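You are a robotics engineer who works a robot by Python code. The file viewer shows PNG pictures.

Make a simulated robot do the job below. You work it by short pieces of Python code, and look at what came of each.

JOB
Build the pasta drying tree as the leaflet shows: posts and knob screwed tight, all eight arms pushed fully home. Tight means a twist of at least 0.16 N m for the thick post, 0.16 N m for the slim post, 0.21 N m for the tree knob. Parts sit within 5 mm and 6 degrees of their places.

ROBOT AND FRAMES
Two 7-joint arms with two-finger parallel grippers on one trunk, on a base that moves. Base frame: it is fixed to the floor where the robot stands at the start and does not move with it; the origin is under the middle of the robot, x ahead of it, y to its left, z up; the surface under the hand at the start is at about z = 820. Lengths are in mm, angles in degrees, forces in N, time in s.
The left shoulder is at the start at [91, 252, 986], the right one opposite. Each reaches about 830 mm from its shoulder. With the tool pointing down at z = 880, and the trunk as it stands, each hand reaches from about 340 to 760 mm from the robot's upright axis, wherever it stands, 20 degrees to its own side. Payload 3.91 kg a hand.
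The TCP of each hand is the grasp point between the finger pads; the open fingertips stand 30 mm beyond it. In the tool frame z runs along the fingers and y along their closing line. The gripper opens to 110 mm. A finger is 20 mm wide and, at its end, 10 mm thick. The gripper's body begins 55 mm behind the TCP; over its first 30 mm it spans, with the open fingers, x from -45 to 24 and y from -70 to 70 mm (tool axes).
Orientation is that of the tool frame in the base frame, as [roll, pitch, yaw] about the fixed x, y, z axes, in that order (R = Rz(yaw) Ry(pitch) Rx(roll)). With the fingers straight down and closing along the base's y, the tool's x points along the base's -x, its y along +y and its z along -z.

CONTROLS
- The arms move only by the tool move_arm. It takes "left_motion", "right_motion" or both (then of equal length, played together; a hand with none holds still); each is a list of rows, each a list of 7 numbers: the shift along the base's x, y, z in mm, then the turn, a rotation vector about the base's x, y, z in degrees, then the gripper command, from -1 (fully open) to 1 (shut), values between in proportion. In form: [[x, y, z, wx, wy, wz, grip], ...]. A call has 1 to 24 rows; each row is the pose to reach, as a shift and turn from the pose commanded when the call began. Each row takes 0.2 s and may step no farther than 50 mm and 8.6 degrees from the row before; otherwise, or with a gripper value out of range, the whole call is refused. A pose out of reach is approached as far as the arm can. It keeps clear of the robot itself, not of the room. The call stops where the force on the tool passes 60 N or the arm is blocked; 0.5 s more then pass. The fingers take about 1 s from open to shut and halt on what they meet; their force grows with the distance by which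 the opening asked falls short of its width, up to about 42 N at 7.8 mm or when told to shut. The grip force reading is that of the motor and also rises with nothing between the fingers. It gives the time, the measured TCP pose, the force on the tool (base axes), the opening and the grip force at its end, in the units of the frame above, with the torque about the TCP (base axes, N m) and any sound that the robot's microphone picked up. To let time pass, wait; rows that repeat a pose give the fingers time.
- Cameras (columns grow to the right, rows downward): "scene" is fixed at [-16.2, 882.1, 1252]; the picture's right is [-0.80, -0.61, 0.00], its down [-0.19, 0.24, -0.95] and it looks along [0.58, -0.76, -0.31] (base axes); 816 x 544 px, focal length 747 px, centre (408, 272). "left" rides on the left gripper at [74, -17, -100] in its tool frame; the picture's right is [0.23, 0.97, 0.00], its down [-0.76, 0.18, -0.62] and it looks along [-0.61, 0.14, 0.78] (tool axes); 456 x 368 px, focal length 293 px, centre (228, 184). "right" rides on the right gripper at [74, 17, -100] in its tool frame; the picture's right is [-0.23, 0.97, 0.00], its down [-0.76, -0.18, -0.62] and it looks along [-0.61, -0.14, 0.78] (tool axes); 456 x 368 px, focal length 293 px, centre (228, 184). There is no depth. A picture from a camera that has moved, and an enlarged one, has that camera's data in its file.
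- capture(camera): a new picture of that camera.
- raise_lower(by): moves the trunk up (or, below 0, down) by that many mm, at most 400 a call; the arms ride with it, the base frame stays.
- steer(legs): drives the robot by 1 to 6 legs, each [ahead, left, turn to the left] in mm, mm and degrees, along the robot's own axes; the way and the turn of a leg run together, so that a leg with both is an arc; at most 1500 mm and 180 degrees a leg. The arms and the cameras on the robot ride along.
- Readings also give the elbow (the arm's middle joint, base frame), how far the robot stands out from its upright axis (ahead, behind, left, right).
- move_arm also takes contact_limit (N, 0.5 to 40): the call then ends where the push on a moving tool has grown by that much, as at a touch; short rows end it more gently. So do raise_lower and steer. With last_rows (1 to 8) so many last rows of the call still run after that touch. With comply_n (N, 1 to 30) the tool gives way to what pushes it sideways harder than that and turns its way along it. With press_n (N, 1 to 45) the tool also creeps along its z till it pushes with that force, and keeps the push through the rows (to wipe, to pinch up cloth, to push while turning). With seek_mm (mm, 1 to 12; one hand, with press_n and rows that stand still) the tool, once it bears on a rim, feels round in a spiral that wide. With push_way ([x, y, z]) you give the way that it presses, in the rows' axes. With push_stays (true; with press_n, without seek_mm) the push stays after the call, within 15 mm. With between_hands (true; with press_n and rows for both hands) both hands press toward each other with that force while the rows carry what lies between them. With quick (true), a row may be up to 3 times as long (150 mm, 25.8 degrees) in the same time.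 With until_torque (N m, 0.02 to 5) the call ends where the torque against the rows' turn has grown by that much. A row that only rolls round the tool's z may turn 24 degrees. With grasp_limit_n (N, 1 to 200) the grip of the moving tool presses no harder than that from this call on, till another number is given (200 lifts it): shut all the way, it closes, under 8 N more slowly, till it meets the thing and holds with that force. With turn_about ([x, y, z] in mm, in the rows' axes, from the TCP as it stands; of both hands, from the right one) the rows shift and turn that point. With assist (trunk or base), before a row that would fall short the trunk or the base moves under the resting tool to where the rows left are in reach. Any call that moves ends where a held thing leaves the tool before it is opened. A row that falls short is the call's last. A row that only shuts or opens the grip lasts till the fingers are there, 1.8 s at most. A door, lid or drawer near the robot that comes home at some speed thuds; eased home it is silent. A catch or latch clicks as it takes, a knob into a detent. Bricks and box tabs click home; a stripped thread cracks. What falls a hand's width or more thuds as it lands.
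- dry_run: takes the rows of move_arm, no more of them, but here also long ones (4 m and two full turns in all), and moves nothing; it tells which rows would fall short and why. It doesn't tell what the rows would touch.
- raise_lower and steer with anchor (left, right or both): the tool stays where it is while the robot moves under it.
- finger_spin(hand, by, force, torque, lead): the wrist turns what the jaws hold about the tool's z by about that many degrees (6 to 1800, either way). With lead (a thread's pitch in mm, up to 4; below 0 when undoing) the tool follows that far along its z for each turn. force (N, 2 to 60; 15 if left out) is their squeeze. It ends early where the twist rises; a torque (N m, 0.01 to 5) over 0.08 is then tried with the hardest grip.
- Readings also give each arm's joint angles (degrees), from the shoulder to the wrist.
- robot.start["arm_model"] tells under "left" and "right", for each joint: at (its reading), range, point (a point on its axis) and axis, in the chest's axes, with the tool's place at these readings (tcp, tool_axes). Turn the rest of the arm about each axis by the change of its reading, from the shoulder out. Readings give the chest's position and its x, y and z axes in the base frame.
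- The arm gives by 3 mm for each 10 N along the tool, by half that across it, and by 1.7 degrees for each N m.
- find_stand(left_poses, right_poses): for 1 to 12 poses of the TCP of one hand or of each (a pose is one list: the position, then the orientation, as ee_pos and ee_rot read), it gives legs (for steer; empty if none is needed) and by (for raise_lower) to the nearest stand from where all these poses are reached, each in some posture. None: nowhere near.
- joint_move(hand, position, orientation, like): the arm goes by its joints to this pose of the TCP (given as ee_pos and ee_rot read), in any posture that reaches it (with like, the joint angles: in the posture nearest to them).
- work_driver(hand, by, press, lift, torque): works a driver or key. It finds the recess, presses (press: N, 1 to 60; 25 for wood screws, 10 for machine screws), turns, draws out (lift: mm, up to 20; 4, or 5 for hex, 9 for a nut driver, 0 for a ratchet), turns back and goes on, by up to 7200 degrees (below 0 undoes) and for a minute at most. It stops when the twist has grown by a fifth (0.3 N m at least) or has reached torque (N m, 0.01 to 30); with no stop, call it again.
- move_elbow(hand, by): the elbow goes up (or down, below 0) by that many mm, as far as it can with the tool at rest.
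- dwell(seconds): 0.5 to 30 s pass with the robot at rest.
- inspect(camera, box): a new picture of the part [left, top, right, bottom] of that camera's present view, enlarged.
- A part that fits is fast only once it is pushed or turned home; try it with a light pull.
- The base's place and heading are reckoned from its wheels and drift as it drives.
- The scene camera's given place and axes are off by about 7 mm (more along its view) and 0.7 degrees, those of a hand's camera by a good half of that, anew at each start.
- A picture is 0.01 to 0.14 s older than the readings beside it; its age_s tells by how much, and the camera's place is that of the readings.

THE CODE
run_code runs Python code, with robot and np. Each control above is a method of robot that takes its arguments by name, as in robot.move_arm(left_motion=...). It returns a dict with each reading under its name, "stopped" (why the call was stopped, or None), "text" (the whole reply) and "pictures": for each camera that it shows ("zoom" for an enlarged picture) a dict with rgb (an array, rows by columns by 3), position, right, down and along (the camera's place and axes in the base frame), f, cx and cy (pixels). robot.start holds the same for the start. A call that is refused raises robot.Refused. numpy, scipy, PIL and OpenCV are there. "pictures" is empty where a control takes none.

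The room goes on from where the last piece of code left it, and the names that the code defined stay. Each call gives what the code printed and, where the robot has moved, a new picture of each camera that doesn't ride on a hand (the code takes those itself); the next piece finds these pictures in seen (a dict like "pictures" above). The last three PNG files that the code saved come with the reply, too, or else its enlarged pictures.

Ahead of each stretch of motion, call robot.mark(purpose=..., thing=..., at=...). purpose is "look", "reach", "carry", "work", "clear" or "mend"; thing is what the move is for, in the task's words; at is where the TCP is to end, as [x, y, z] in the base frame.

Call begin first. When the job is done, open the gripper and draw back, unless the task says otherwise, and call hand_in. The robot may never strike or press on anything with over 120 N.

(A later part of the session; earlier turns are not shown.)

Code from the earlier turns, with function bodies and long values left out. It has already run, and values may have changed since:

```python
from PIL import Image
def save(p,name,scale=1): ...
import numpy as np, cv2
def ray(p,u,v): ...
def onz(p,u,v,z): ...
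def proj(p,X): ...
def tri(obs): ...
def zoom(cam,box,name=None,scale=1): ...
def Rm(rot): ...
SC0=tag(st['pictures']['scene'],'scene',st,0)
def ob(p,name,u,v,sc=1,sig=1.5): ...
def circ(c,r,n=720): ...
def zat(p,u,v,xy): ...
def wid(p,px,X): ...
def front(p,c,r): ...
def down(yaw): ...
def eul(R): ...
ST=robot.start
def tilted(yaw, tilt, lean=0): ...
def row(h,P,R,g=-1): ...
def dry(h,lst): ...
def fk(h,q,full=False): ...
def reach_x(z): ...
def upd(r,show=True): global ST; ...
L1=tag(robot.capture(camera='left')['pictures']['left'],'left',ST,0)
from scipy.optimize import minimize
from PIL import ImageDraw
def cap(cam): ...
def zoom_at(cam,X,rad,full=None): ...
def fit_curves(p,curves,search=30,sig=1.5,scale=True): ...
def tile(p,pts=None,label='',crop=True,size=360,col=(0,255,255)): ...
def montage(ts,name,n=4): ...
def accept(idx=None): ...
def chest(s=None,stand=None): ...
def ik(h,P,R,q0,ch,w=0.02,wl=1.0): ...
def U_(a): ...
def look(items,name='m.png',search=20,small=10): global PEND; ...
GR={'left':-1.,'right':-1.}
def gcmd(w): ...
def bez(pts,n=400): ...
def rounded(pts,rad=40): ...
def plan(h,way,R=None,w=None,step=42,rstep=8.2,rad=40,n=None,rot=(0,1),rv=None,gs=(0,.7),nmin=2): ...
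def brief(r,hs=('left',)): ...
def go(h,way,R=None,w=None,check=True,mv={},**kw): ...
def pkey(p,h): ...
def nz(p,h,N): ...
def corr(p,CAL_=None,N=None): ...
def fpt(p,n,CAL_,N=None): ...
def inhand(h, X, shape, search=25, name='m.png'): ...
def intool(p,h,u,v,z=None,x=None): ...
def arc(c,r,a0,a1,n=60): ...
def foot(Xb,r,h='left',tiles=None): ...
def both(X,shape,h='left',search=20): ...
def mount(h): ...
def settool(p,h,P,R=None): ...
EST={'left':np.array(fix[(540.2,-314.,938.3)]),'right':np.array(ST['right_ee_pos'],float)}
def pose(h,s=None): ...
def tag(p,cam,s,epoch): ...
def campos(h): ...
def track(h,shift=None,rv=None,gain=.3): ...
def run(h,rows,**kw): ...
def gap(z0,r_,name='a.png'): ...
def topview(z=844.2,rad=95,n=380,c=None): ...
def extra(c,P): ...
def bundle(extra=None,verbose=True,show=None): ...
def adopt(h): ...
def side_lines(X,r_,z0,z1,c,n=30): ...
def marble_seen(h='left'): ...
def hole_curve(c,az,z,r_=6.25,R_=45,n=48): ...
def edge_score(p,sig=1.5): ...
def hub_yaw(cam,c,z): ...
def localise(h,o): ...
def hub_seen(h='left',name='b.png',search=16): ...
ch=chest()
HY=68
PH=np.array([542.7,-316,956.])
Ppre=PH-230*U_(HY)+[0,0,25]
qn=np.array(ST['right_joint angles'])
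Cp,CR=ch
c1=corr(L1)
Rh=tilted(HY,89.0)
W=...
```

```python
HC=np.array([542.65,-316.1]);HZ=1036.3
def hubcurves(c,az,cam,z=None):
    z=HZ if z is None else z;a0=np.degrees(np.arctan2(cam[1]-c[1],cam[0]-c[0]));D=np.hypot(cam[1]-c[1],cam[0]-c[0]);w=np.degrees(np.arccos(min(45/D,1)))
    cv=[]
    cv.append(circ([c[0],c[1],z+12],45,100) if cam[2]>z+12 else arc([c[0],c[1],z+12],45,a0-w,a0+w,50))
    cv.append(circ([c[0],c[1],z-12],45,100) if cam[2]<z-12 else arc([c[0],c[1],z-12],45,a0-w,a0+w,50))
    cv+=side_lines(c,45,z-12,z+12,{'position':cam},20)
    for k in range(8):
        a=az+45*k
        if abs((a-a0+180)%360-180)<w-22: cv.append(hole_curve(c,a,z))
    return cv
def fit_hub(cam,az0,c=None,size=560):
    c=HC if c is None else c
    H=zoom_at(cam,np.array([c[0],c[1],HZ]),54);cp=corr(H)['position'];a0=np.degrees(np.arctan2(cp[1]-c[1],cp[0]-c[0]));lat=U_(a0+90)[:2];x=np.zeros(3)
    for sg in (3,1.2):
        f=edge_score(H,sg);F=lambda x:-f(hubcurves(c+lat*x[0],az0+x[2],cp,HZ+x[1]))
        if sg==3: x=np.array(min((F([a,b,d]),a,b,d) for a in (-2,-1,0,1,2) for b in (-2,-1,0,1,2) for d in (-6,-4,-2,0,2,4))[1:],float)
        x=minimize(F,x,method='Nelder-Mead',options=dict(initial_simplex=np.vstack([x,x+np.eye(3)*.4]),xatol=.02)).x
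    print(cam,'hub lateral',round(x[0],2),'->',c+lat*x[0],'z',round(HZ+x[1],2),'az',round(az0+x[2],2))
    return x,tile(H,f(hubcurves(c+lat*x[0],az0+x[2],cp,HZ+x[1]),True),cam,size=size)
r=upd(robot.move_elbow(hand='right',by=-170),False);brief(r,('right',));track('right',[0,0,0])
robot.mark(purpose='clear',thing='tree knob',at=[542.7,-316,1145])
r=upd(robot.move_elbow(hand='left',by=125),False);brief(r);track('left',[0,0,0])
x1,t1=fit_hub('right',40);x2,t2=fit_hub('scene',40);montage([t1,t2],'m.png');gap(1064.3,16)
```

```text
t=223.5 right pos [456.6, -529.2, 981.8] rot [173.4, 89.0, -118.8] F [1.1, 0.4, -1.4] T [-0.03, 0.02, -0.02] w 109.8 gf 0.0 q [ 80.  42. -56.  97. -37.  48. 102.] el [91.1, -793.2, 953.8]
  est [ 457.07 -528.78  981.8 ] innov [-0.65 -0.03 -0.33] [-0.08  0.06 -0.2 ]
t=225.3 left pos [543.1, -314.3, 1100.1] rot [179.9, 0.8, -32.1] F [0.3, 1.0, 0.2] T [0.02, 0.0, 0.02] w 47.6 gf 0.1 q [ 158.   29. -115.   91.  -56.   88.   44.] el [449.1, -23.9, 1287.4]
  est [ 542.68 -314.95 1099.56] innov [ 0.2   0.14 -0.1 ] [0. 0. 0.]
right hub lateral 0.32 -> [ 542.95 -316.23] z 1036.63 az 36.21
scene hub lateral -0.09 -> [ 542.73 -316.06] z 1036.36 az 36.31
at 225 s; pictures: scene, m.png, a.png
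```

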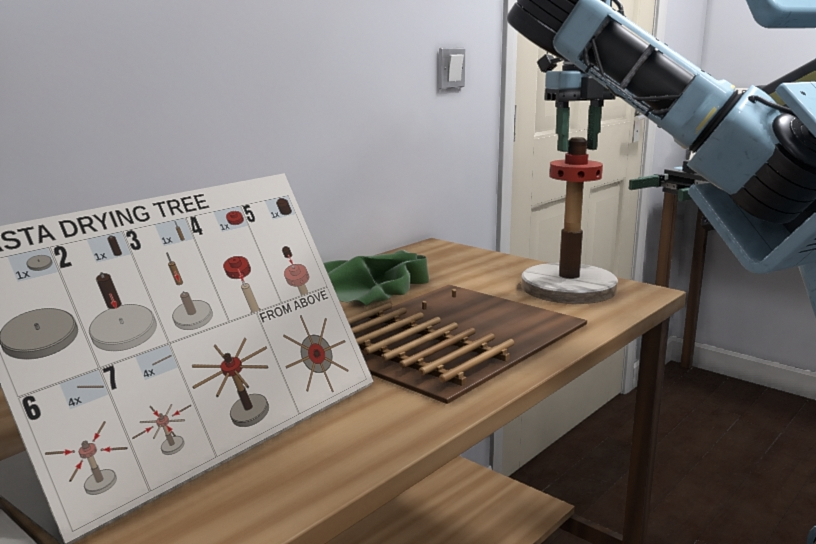

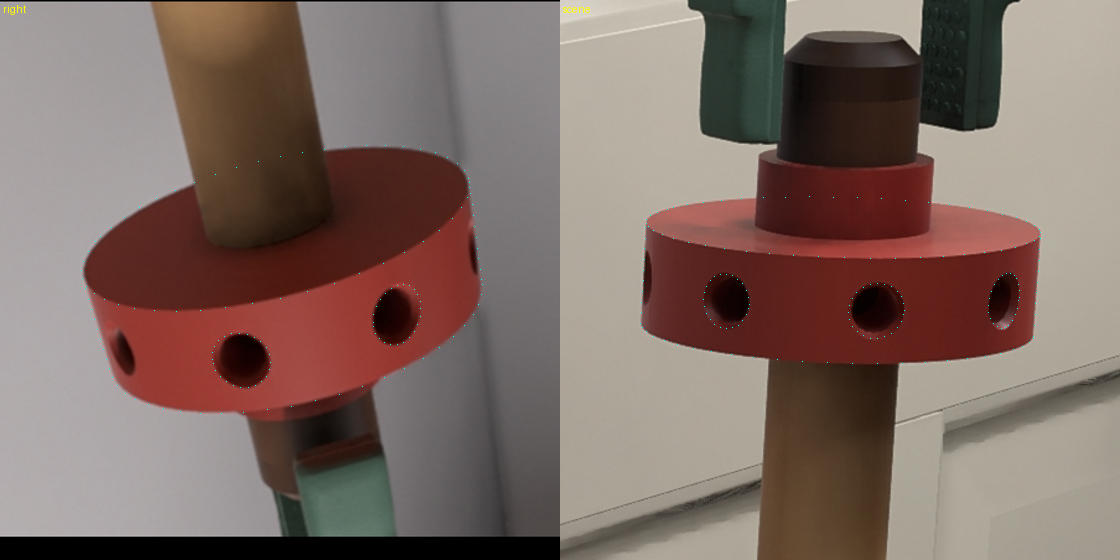

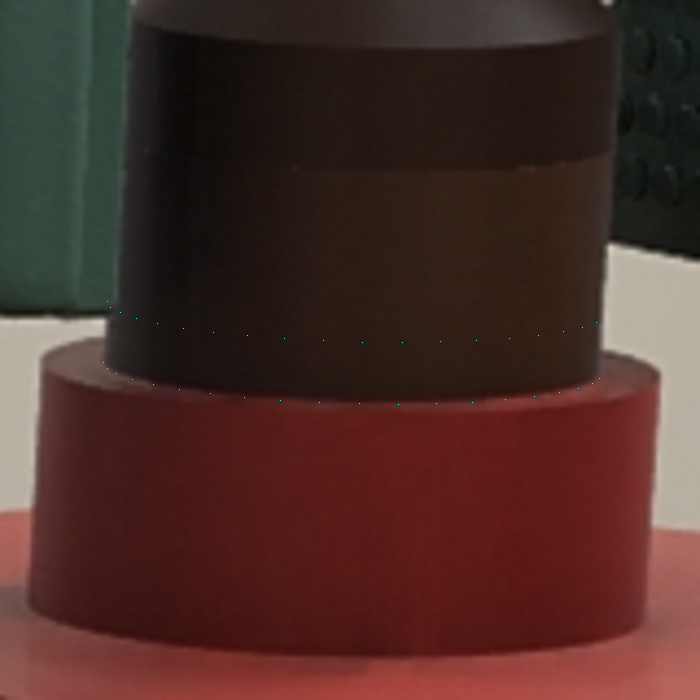

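```python
AZ=36.3;HC=np.array([542.7,-316.1])
RD=86.9;RZ_=843.4
RA={7:[705.6,-2.2],6:[672.1,.2],5:[638.2,1.5],4:[604.9,2.6],3:[570.9,6.7],2:[537.3,9.5],1:[503.6,11],0:[470.3,12]}
GD=55
def run2(rl_,rr_,**kw):
    r=upd(robot.move_arm(left_motion=rl_,right_motion=rr_,**kw),False);GR['left']=rl_[-1][6];GR['right']=rr_[-1][6];brief(r,('left','right'))
    for h,rows in (('left',rl_),('right',rr_)):
        if r['stopped']: track(h)
        else: track(h,rows[-1][:3],rows[-1][3:6])
    return r
p,R=pose('left');G=np.r_[RA[7],RZ_]+GD*U_(RD)
PH=np.array([542.9,-316.2,957.])
rl_=plan('left',[[p[0],p[1],1160],[G[0]-20,G[1]-60,1060],[G[0],G[1],980],[G[0],G[1],900]],down(RD),w=26,rad=45,rot=(.15,1),gs=(.3,.8))
rr_=plan('right',[PH-150*U_(HY),PH],tilted(HY,90),w=50,n=len(rl_),gs=(0,.5))
print(len(rl_),robot.dry_run(left_motion=rl_,right_motion=rr_)['text'])
robot.mark(purpose='reach',thing='first arm, and the slim post to steady it',at=[float(G[0]),float(G[1]),864.5])
r=run2(rl_,rr_)
save(cap('left'),'l.png',2);save(cap('right'),'r.png',2)
W=zoom_at('scene',pose('right')[0]-70*U_(HY)-[0,0,20],120);save(W,'a.png',1.2)
```

```text
17 every row is in reach
t=229.2 left pos [709.6, 52.7, 899.6] rot [179.9, 0.3, -93.0] F [0.4, 0.0, 0.0] T [0.0, 0.0, 0.01] w 27.7 gf 0.0 q [ 134.   67. -116.   72.  -81.   80.  -67.] el [424.7, 157.8, 1138.7]
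t=229.2 right pos [542.3, -316.5, 956.7] rot [-166.5, 89.7, -98.3] F [-0.1, 0.2, 0.2] T [0.01, -0.01, 0.01] w 50.0 gf 0.0 q [ 86.  11. -69.  81. -47.  30. 104.] el [218.7, -662.0, 937.0]
  >> left joints allow a turn about the tool's z of: [100.0, -240.0]
  >> right joints allow a turn about the tool's z of: [140.0, -290.0]
  est [708.59  52.66 899.97] innov [ 0.05 -0.21 -0.11] [0.3  0.08 0.1 ]
  est [ 542.65 -316.29  956.9 ] innov [-0.85 -0.29 -0.34] [-0.3   0.04  0.2 ]
at 229 s; pictures: scene, l.png, r.png, a.png
```

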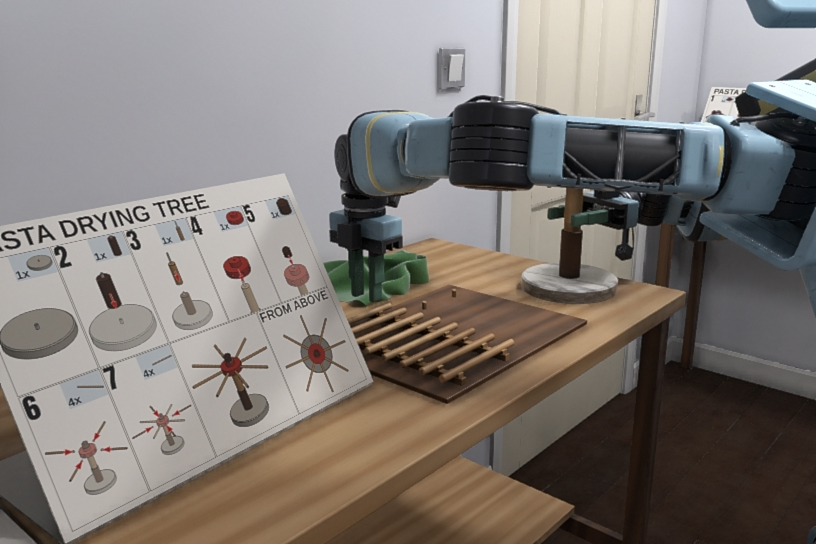

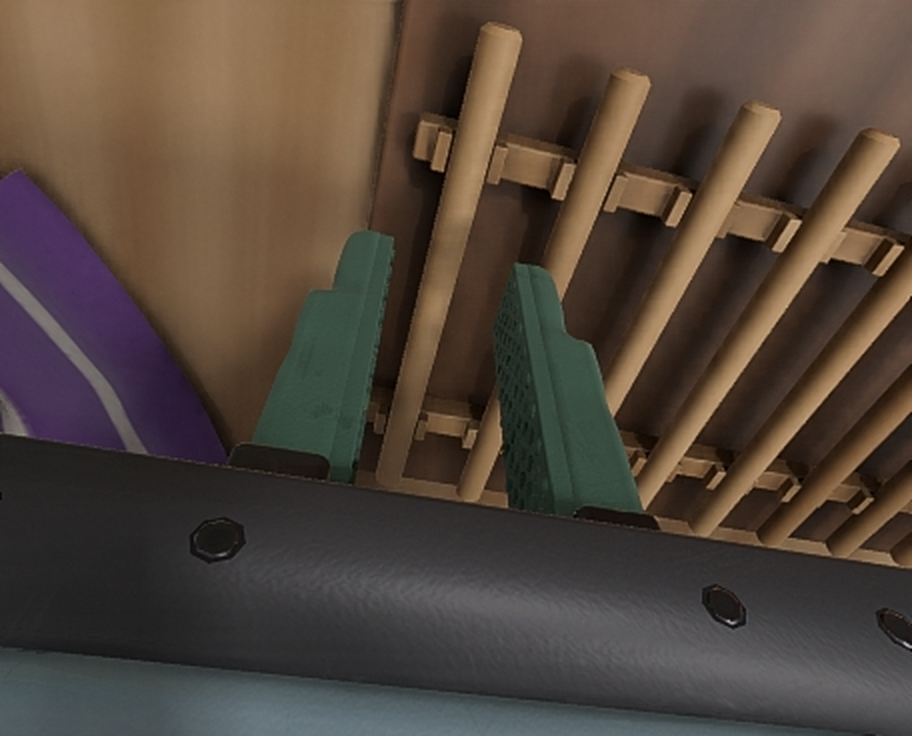

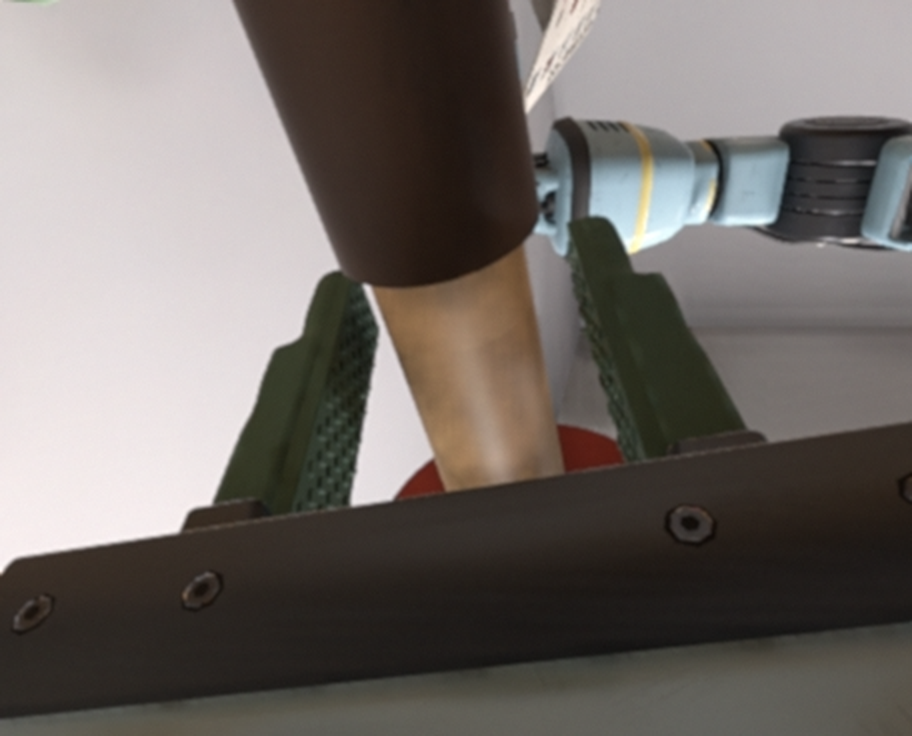

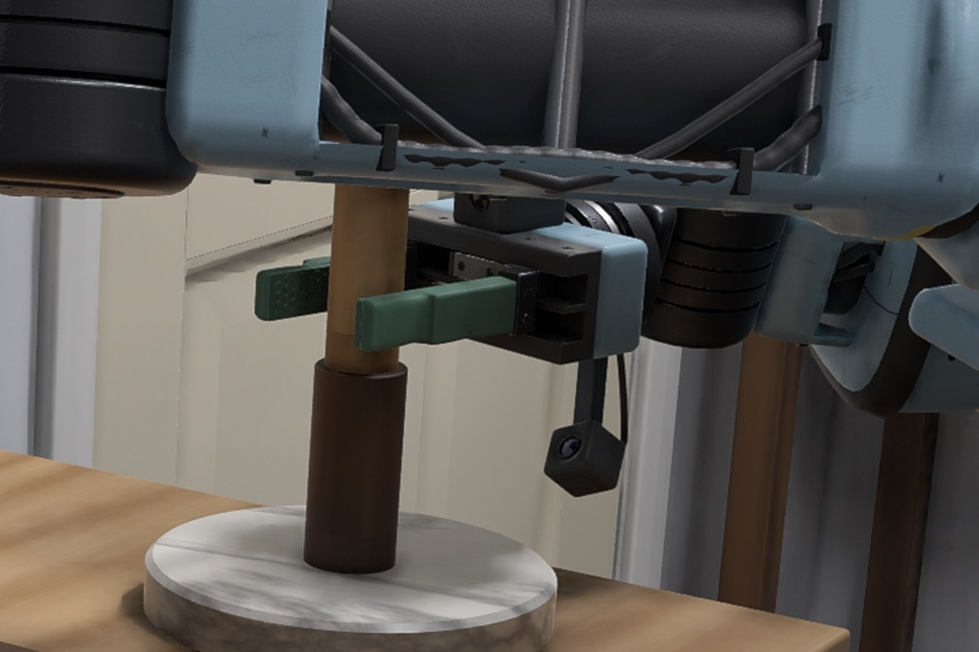

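```python
def post_in_right():
    H=tag(zoom('right',[100,0,400,242]),'right',ST,1);c=corr(H);P,R=pose('right');x=np.zeros(3)
    def cv(x):
        out=[]
        for r_,z0,z1 in ((19,895,927),(14.75,950,1000)):
            for l in side_lines(np.r_[HC+U_(HY+90)[:2]*x[0]+U_(HY)[:2]*x[2],0],r_,z0,z1,c):
                out.append(l+np.outer((l[:,2]-P[2])*np.radians(x[1]),U_(HY+90)))
        return out
    for sg in (4,1.2):
        f=edge_score(H,sg);x=minimize(lambda x:-f(cv(x)),x,method='Nelder-Mead',options=dict(initial_simplex=np.vstack([x,x+np.eye(3)*.4]),xatol=.01)).x
    X=np.r_[HC+U_(HY+90)[:2]*x[0]+U_(HY)[:2]*x[2],P[2]];print('post',x,'minus tcp',X-P,'tool',R.T@(X-P));return X-P,tile(H,f(cv(x),True),crop=False,size=456)
def rod_curves(A_,d,cp,s0,s1,ends=(0,),n=70):
    d=d/np.linalg.norm(d);v=cp-A_;v=v-d*(v@d);D=np.linalg.norm(v);v/=D;w=np.cross(d,v);s=5/D;out=[]
    for sg in (-1,1): out.append(A_+np.outer(np.linspace(s0,s1,n),d)+5*(sg*w*np.sqrt(1-s*s)+v*s))
    for e in ends:
        t=np.linspace(-1.4,1.4,16);out.append(A_+d*e+3.6*(np.outer(np.cos(t),v)+np.outer(np.sin(t),w)))
    return out
def fit_rod(i):
    H=tag(zoom('left',[75,0,385,250]),'left',ST,1);cp=corr(H)['position'];A0=np.r_[RA[i],RZ_];x=np.zeros(3)
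    def par(x):
        d=U_(RD+x[1]);return A0+60*U_(RD)+x[0]*U_(RD+90)+(x[2]-60)*d,d
    vis=[e for e in (0,160) if 4<proj(corr(H),A0+e*U_(RD))[1]<350] or [0]
    cv=lambda x:rod_curves(*par(x),cp,4,150,ends=vis)
    for sg in (2.5,1):
        f=edge_score(H,sg)
        if sg>2: x=np.array(max((f(cv([a,b,0])),a,b,0) for a in np.arange(-4,4.1,.5) for b in (-1,0,1))[1:],float)
        x[2]=max((f(cv([x[0],x[1],e])[2:]),e) for e in np.arange(-4,4.1,.2))[1]
        x=minimize(lambda x:-f(cv(x)),x,method='Nelder-Mead',options=dict(initial_simplex=np.vstack([x,x+np.eye(3)*.3]),xatol=.01)).x
    A_,d=par(x);print('rod',i,x,'end',A_,'dir',RD+x[1],'ends seen',vis);return A_,RD+x[1],tile(H,f(cv(x),True),crop=False,size=684)
dP,t1=post_in_right();t1.save('a.png')
A_,rd,t2=fit_rod(7);t2.save('b.png')
```

```text
post [-0.05 -0.02  1.52] minus tcp [0.67 1.58 0.  ] tool [-0.   -0.04  1.72]
rod 7 [ 0.81 -0.36  1.75] end [704.52  -0.39 843.4 ] dir 86.53586081271158 ends seen [0]
at 229 s; pictures: a.png, b.png
```

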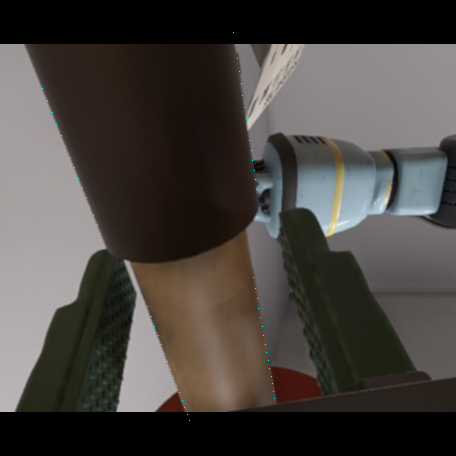

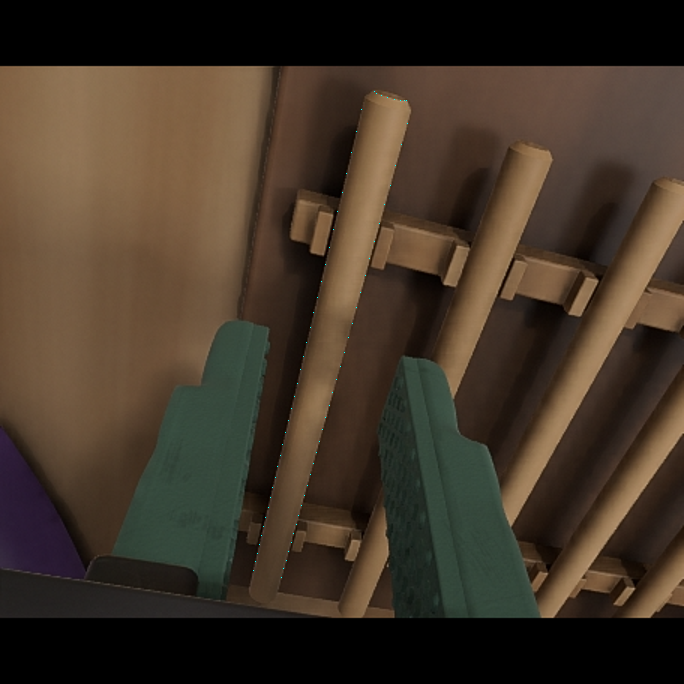

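```python
DZ=21.0
G=A_+GD*U_(rd)+[0,0,DZ]
rl_=plan('left',[G],down(rd),w=22,step=16)
rl_+=[rl_[-1][:6]+[1.0]]
n=len(rl_);rr_=[[0,0,0,0,0,0,gcmd(w)] for w in np.linspace(50,26,n)[1:]]+[[0,0,0,0,0,0,gcmd(12)]]
r=run2(rl_,rr_,grasp_limit_n=200)
def rod_in_hand(name='m.png',z0=None):
    # rod between the closed fingers: sideways offset and yaw as the hand camera sees them
    H=tag(zoom('left',[150,0,330,145]),'left',ST,1);cp=corr(H)['position'];P,R,_=H['T']['left'];x=np.zeros(2)
    def cv(x):
        d=R@np.array([np.cos(np.radians(x[1])),0,np.sin(np.radians(x[1]))]);return rod_curves(P+R@np.array([0,0,DZ+x[0]]),d,cp,16,50,ends=())
    for sg in (2.5,1):
        f=edge_score(H,sg);x=minimize(lambda x:-f(cv(x)),x,method='Nelder-Mead',options=dict(initial_simplex=np.vstack([x,x+np.eye(2)*.8]),xatol=.01)).x
    print('in hand: depth, pitch',x);tile(H,f(cv(x),True),crop=False,size=600).save(name);return x
rod_in_hand();save(cap('left'),'l.png',2)
```

```text
t=231.1 left pos [707.7, 54.4, 864.0] rot [-179.8, -0.1, -93.4] F [0.2, 0.1, 0.6] T [0.03, 0.02, 0.01] w 8.6 gf 41.9 q [ 130.   67. -116.   72.  -81.   76.  -68.] el [422.9, 156.0, 1129.6]
t=231.1 right pos [542.6, -316.6, 956.7] rot [-121.7, 89.9, -53.6] F [0.6, 0.3, 0.1] T [-0.02, -0.01, -0.01] w 28.3 gf 42.2 q [ 86.  11. -69.  81. -47.  30. 104.] el [214.5, -663.2, 938.9]
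  >> left joints allow a turn about the tool's z of: [100.0, -240.0]
  >> right joints allow a turn about the tool's z of: [140.0, -290.0]
  est [707.83  54.47 864.39] innov [-0.04 -0.12 -0.04] [-0.11 -0.19  0.06]
  est [ 542.55 -316.38  956.87] innov [-0.33 -0.29 -0.11] [ 0.07 -0.08  0.  ]
in hand: depth, pitch [ 1.24 -0.6 ]
at 231 s; pictures: scene, m.png, l.png
```

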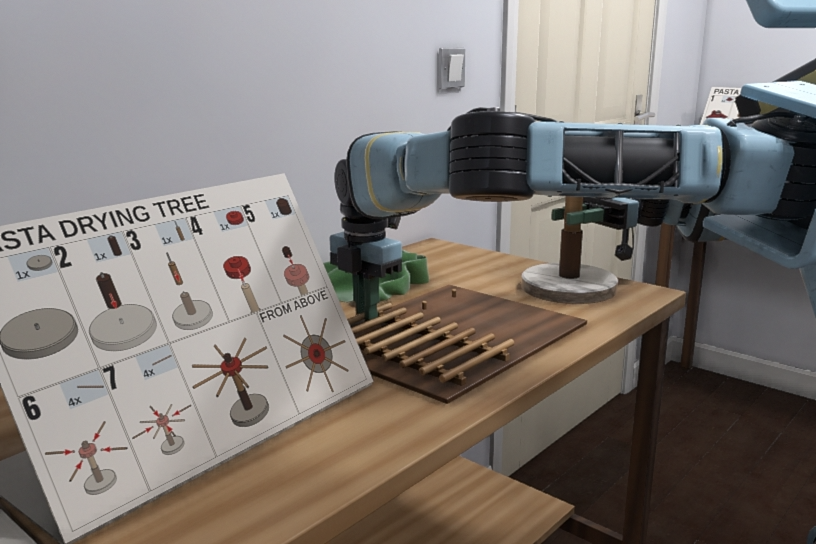

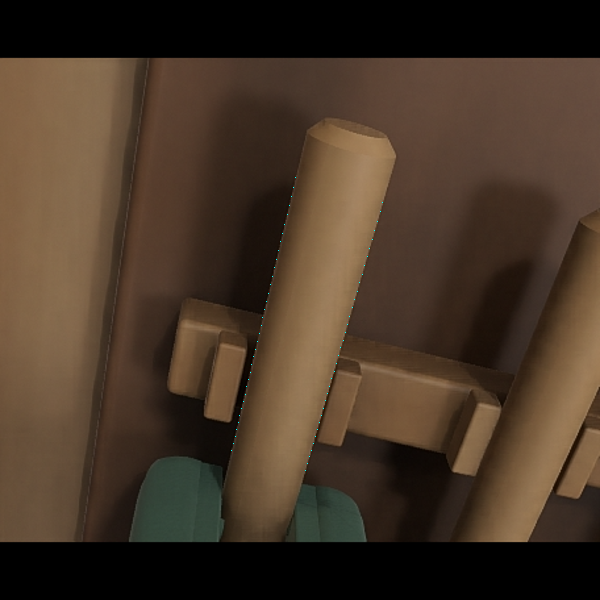

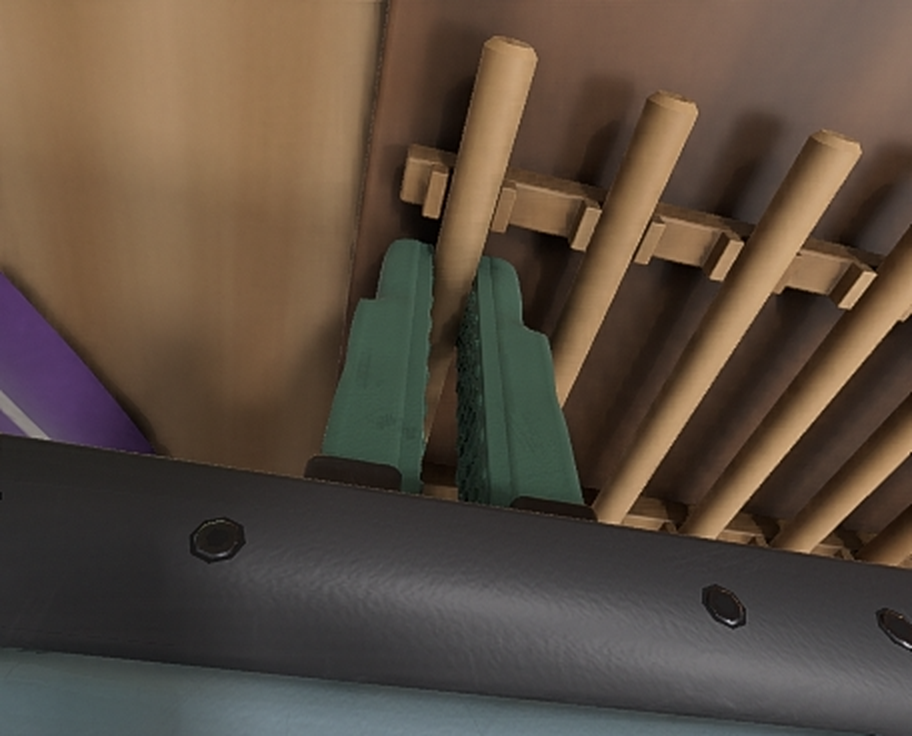

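```python
HZ=1036.4
a=AZ+45;p,R=pose('left')
def axis_pt(a,rad): return np.r_[HC,HZ+DZ]+rad*U_(a)
robot.mark(purpose='carry',thing='arm 1',at=[float(x) for x in axis_pt(a,78)])
rl_=plan('left',[p+[0,0,90],axis_pt(a,200),axis_pt(a,45+5+GD)],down(a),rad=50,step=38,rot=(.2,.9))
n=len(rl_);rr_=[[0,0,-2.2*min(1,(i+1)/5),0,0,0,GR['right']] for i in range(n)]
print(robot.dry_run(left_motion=rl_,right_motion=rr_)['text'])
r=run2(rl_,rr_)
rod_in_hand();save(cap('left'),'l.png',2)
def scene_rod(a,sgn,name='a.png'):
    P,R=pose('left');tip=P+R@np.array([sgn*GD,0,DZ]);d=-sgn*R[:,0]
    H=zoom_at('scene',tip+20*d,60);c=corr(H);f=edge_score(H)
    q=f(rod_curves(tip,d,c['position'],0,160,ends=(0,160))+hubcurves(HC,AZ,c['position']),True)
    im=Image.fromarray(H['rgb'].astype(np.uint8)).resize((1224,816),Image.BICUBIC);dr=ImageDraw.Draw(im)
    for x in q[::2]*1.5: dr.point(tuple(x),fill=(0,255,255))
    im.save(name);return H
H=scene_rod(a,1)
```

```text
every row is in reach
t=234.4 left pos [558.5, -212.7, 1058.1] rot [179.7, -0.3, -98.9] F [-0.4, -0.4, 0.0] T [0.04, 0.02, -0.02] w 8.6 gf 42.0 q [ 150.   49. -107.  104.  -69.   92.  -24.] el [452.3, 76.0, 1227.3]
t=234.4 right pos [542.6, -316.6, 956.6] rot [-103.6, 89.8, -35.5] F [0.4, -0.2, 4.9] T [-0.08, 0.05, 0.04] w 28.3 gf 41.4 q [ 86.  11. -68.  81. -47.  30. 104.] el [217.4, -663.3, 936.4]
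  >> left joints allow a turn about the tool's z of: [150.0, -200.0]
  >> right joints allow a turn about the tool's z of: [140.0, -290.0]
  est [ 558.44 -212.41 1057.66] innov [-0.46 -0.35  0.86] [-0.25  0.34 -0.2 ]
  est [ 542.46 -316.42  956.71] innov [-0.28 -0.15  2.04] [-0.   -0.14  0.  ]
in hand: depth, pitch [0.7  0.54]
at 234 s; pictures: scene, m.png, l.png, a.png
```

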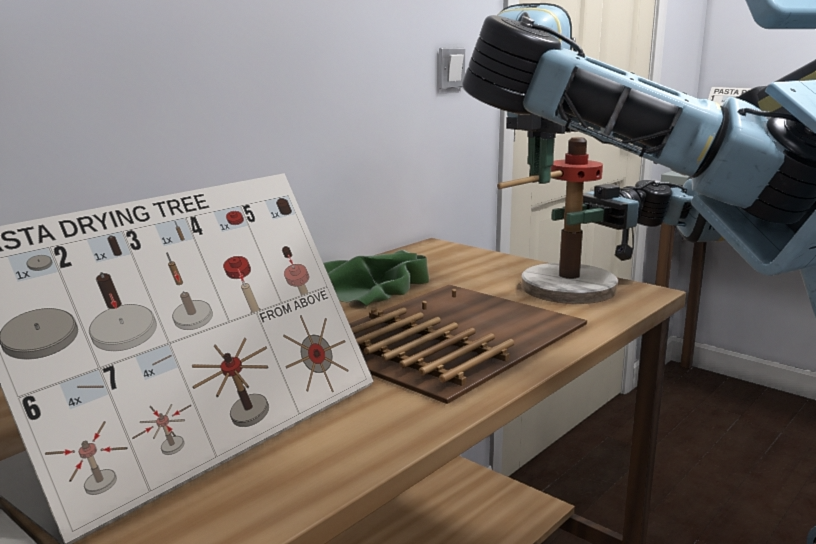

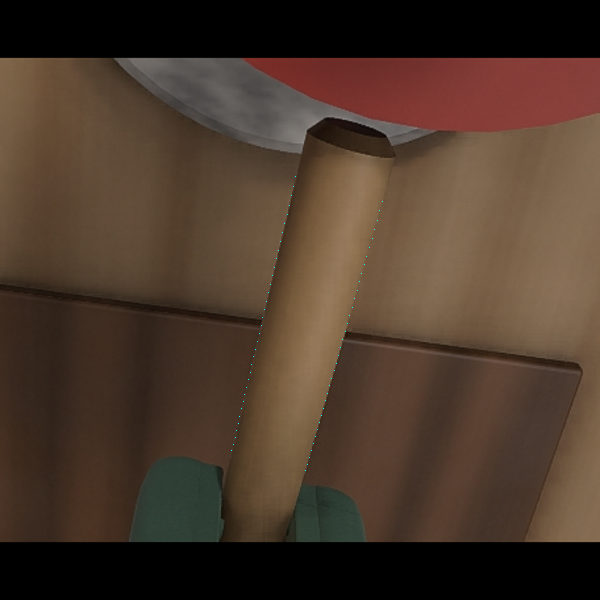

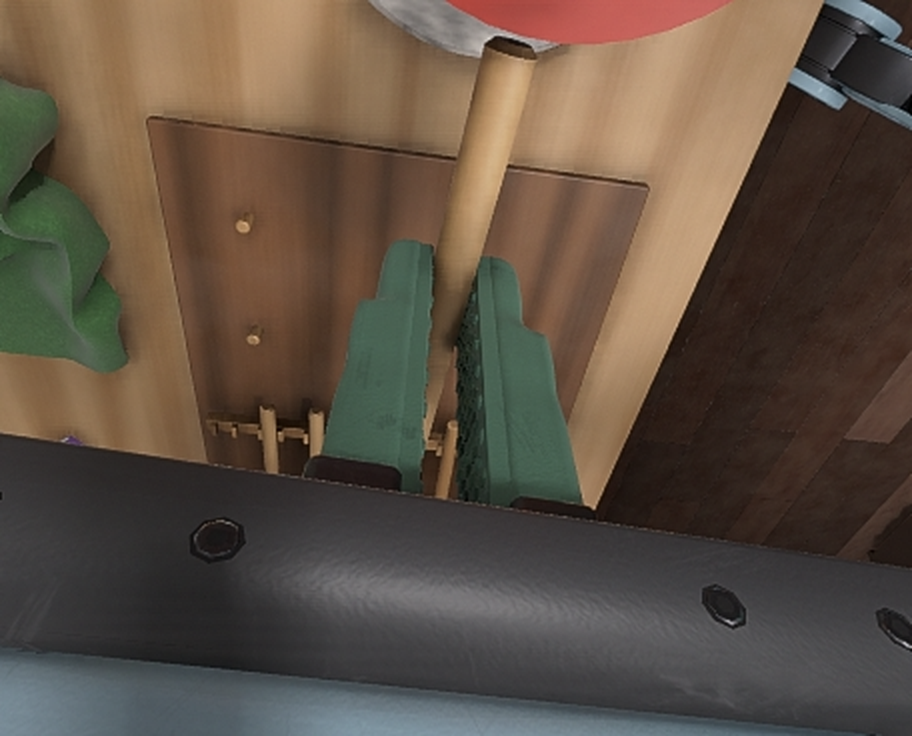

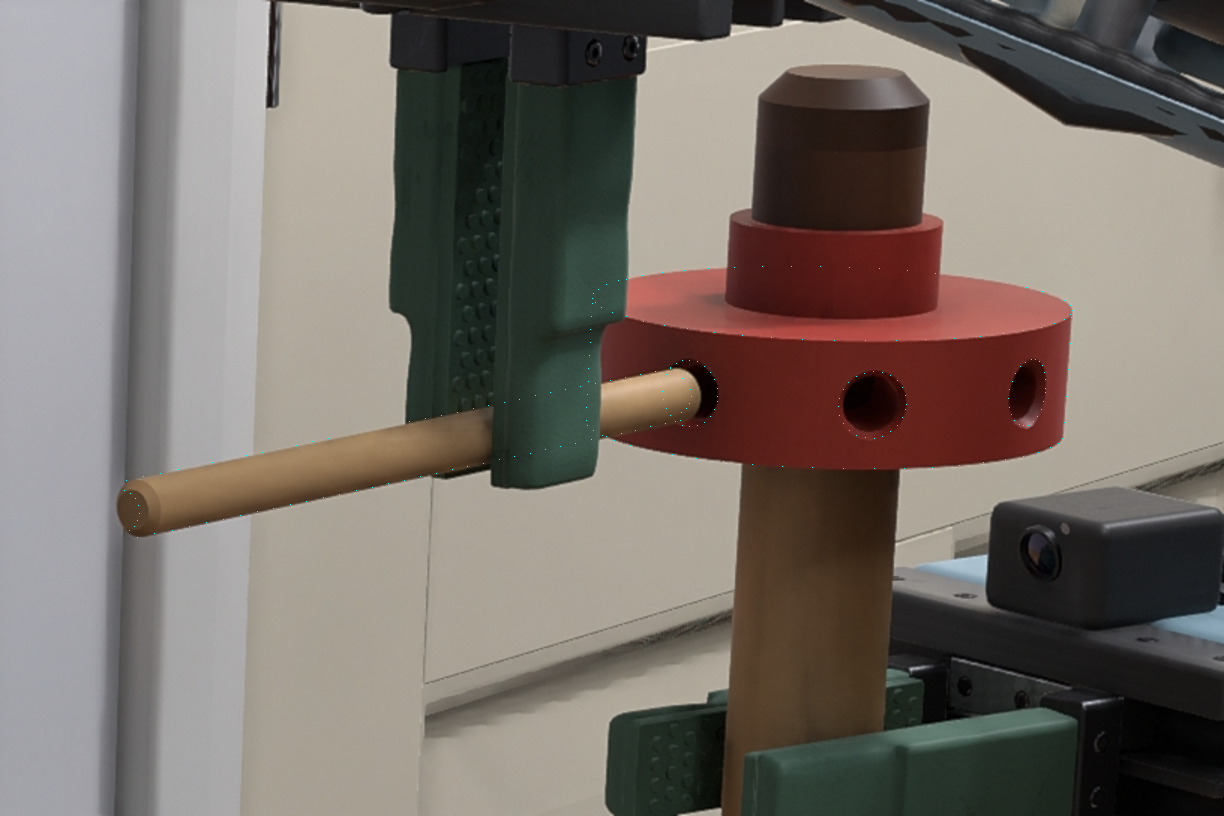

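```python
def nm(F,x,s=.4): return minimize(F,x,method='Nelder-Mead',options=dict(initial_simplex=np.vstack([x,x+np.eye(len(x))*s]),xatol=.01)).x
def rim_plus(a):
    # hub's top rim at the picture's upper edge (tip on the tool's +x side)
    H=tag(zoom('left',[205,0,385,145]),'left',ST,1);c=corr(H);u,v=U_(a)[:2],U_(a+90)[:2]
    angs_=np.linspace(a-60,a+60,241);uv=proj(c,np.array([np.r_[HC+45*U_(t)[:2],HZ+12] for t in angs_]));ok=angs_[(uv[:,1]>10)&(uv[:,0]>4)&(uv[:,0]<452)]
    cv=lambda x:[arc(np.r_[HC+u*x[0]+v*x[1],HZ+12],44.95,ok.min(),ok.max(),120)]
    f=edge_score(H,2.5);x=np.array(max((f(cv([i,j])),i,j) for i in np.arange(-3,3.1,.5) for j in np.arange(-3,3.1,1))[1:])
    for sg in (2.5,1): f=edge_score(H,sg);x=nm(lambda x:-f(cv(x)),x)
    print('hub as seen: radial, lateral',x);return np.r_[u*x[0]+v*x[1],0],tile(H,f(cv(x),True),crop=False,size=456)
def rod_height(a,sgn,seg=((6,25),(85,155))):
    P,R=pose('left');tip=P+R@np.array([sgn*GD,0,DZ]);d=-sgn*R[:,0]
    H=zoom_at('scene',tip+60*d,60);cp=corr(H)['position']
    def cv(x):
        dd=d+np.array([0,0,np.radians(x[1]) if len(x)>1 else 0]);t=tip+GD*(d-dd)+[0,0,x[0]];return sum([rod_curves(t,dd,cp,s0,s1,ends=(),n=int(s1-s0)) for s0,s1 in seg],[])
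    f=edge_score(H,2);x=np.array([max((f(cv([i])),i) for i in np.arange(-3,3.1,.25))[1]]+([0] if len(seg)>1 else []))
    for sg in (2,1): f=edge_score(H,sg);x=nm(lambda x:-f(cv(x)),x,.3)
    print('rod height offset, pitch',x,'z at grip',(tip+GD*d)[2]+x[0]);return x,tile(H,f(cv(x)+hubcurves(HC,AZ,cp),True),crop=False,size=1000).crop((0,166,1000,833))
e,t1=rim_plus(a);t1.save('m.png');EST['left']-=e;print(EST['left'],axis_pt(a,105))
x,t2=rod_height(a,1);t2.save('a.png')
```

```text
hub as seen: radial, lateral [ 1.35 -0.04]
[ 558.2  -213.75 1057.66] [ 558.58 -212.31 1057.4 ]
rod height offset, pitch [-0.24  0.08] z at grip 1036.420599112029
at 234 s; pictures: m.png, a.png
```

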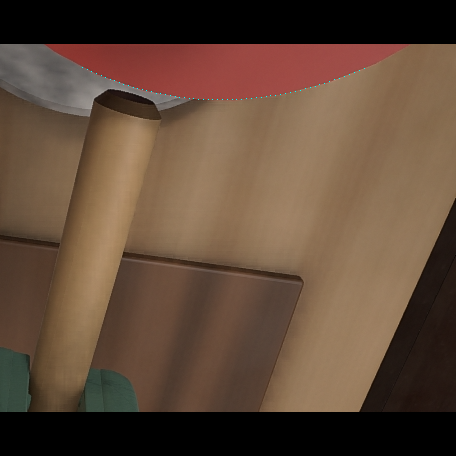

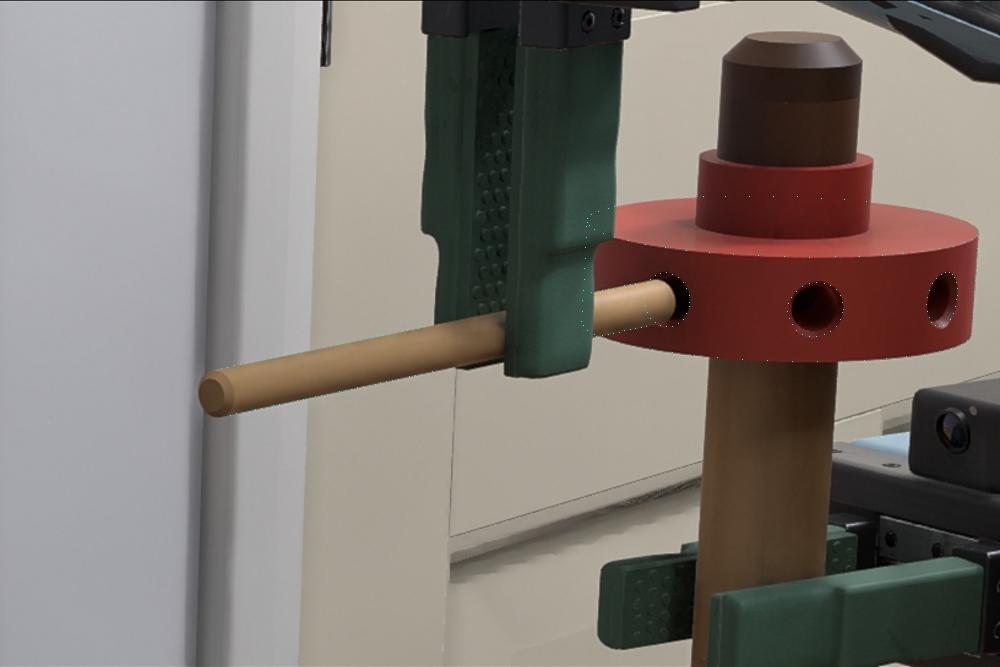

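```python
robot.mark(purpose='work',thing='arm 1',at=[float(x) for x in axis_pt(a,75)])
r=run('right',[[0,0,-2,0,0,0,GR['right']],[0,0,-4,0,0,0,GR['right']]])
def forces(r,a):
    B=np.stack([U_(a),U_(a+90),[0,0,1]])
    print('  left F (out,lat,up)',B@r.get('left_mean force',r['left_ft_force']),'T',B@r['left_ft_torque'],'| right F',B@r.get('right_mean force',r['right_ft_force']),'T',B@r['right_ft_torque'],'| tcp (rad,lat,z)',B@(np.array(r['left_ee_pos'])-np.r_[HC,HZ+DZ]),'right',r['right_ee_pos'])
p,R=pose('left');u=U_(a);lat=axis_pt(a,0)-p;lat-=u*(lat@u);lat[2]=0
r=run('left',[[float(x) for x in lat-u*s]+[0,0,0,1.0] for s in np.arange(2,38,2)],contact_limit=10);forces(r,a)
H=scene_rod(a,1);save(cap('left'),'l.png',2)
```

```text
t=235.1 right pos [542.6, -316.7, 956.6] rot [-84.6, 89.9, -16.6] F [0.1, -1.0, 13.3] T [-0.16, 0.16, -0.02] w 28.3 gf 41.3 q [ 86.  11. -68.  81. -47.  30. 104.] el [217.4, -663.3, 936.4]
  >> right joints allow a turn about the tool's z of: [140.0, -290.0]
  est [ 542.43 -316.49  956.7 ] innov [-0.1  -0.25  3.99] [ 0.09 -0.01 -0.1 ]
t=239.2 left pos [554.6, -241.4, 1057.9] rot [179.6, 0.5, -98.8] F [-0.7, 4.9, 2.0] T [0.05, 0.04, -0.07] w 8.6 gf 42.1 q [ 149.   44. -107.  101.  -68.   91.  -22.] el [461.8, 48.4, 1234.8]
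  >> left joints allow a turn about the tool's z of: [150.0, -200.0]
  >> stopped in row 18 (left hand): the force on the tool changed by as much as was asked; the commanded pose now lies on the row's line, as far along as the tool got
  est [ 554.39 -241.2  1057.97] stopped: stopped in row 18 (left hand): the force on the tool changed by as much as was asked; the commanded pose now lies on the row's line, as far along as the tool got
  left F (out,lat,up) [4.74 1.43 2.  ] T [ 0.05 -0.04 -0.07] | right F [ 1.61  0.04 -0.5 ] T [ 0.03 -0.23 -0.02] | tcp (rad,lat,z) [75.64 -0.46  0.5 ] right [542.7, -316.8, 956.7]
at 239 s; pictures: scene, a.png, l.png
```

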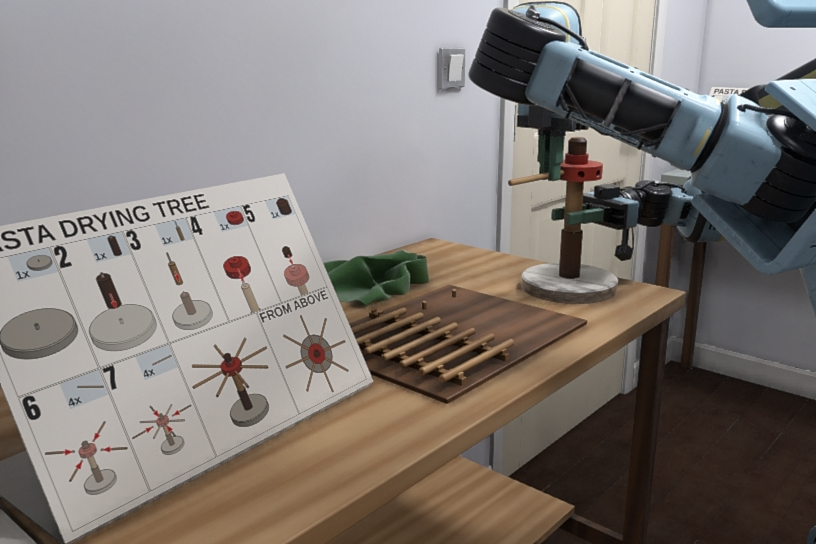

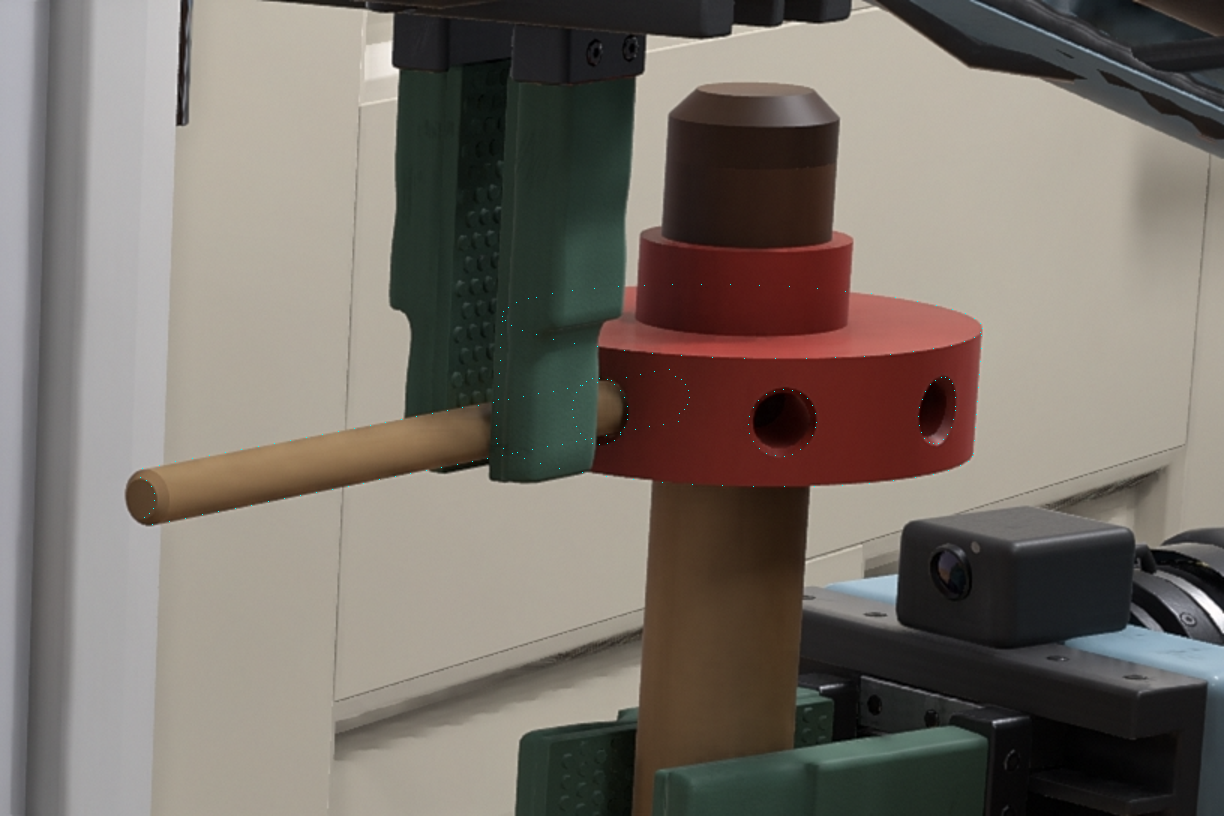

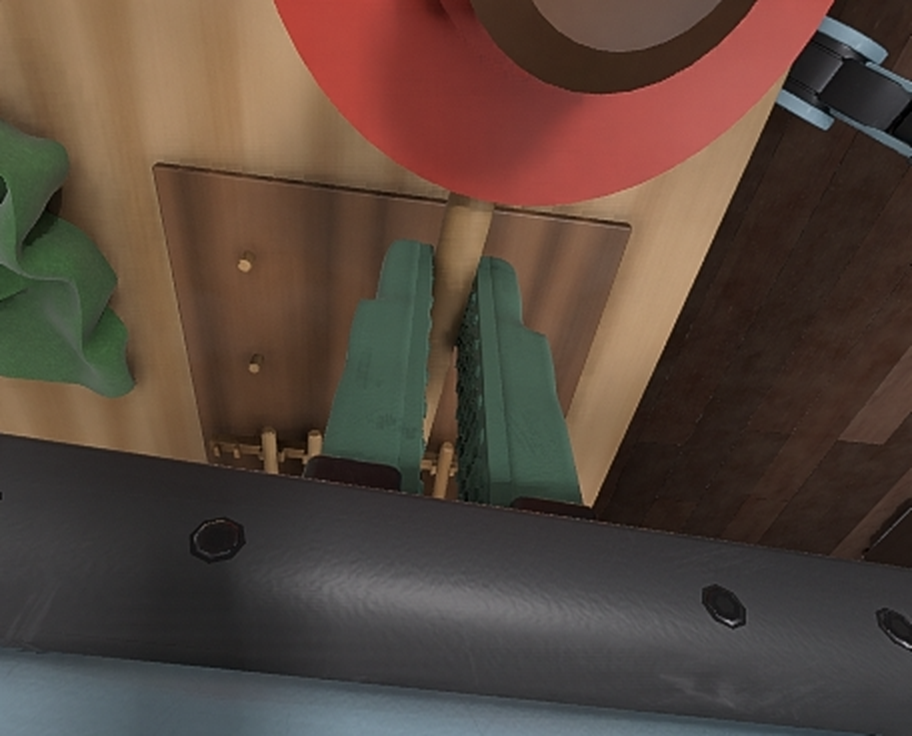

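```python
def depth_plus(name='m.png'):
    H=tag(zoom('left',[130,0,430,242]),'left',ST,1);c=corr(H);P,R,_=H['T']['left']
    t=np.radians(np.linspace(180-75,180+75,150))
    cv=lambda x:[P+(np.stack([x[0]+44.95*np.cos(t),x[1]+44.95*np.sin(t),np.full_like(t,DZ-12+x[2])],1))@R.T]
    f=edge_score(H,2.5);x=np.array(max((f(cv([i,j,0])),i,j,0) for i in np.arange(64,90,.5) for j in (-2,-1,0,1,2))[1:],float)
    for sg in (2.5,1): f=edge_score(H,sg);x=nm(lambda x:-f(cv(x)),x)
    print('hub centre in tool',x,'depth',45+GD-x[0]);tile(H,f(cv(x),True),crop=False,size=456).save(name);return x
depth_plus()
g=GR['right']
r=run2([[float(x) for x in -u*s]+[0,0,0,1.0] for s in (0,0,1.5,3,4.5,6,7)],[[0,0,z,0,0,0,g] for z in (-3,-6,-7,-7,-7,-7,-7)]);forces(r,a)
depth_plus();H=scene_rod(a,1)
```

```text
hub centre in tool [75.52  0.4   1.5 ] depth 24.483092837576493
t=241.0 left pos [553.9, -243.0, 1058.6] rot [180.0, 0.7, -98.4] F [3.4, 15.1, 2.9] T [0.2, -0.05, 0.02] w 8.6 gf 42.8 q [ 149.   44. -107.  101.  -68.   91.  -21.] el [462.0, 45.4, 1234.5]
t=241.0 right pos [542.9, -317.1, 957.2] rot [-5.5, 89.3, 62.7] F [-2.3, -2.8, 15.6] T [-0.02, 0.27, -0.19] w 28.4 gf 41.3 q [ 84.  11. -67.  81. -46.  31. 102.] el [214.9, -662.4, 933.0]
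  >> left joints allow a turn about the tool's z of: [150.0, -200.0]
  >> right joints allow a turn about the tool's z of: [140.0, -280.0]
  est [ 553.38 -242.32 1058.16] innov [0.16 5.8  0.64] [ 0.14 -0.43  0.4 ]
  est [ 542.4  -316.65  957.49] innov [-0.09 -0.52  7.79] [ 0.69 -0.23  0.15]
  left F (out,lat,up) [15.44 -1.08  2.9 ] T [-0.02 -0.21  0.02] | right F [-3.12  1.85 15.6 ] T [ 0.26  0.06 -0.19] | tcp (rad,lat,z) [73.95 -0.01  1.2 ] right [542.9, -317.1, 957.2]
hub centre in tool [75.41  0.38  0.25] depth 24.586518262269806
at 241 s; pictures: scene, m.png, a.png
```

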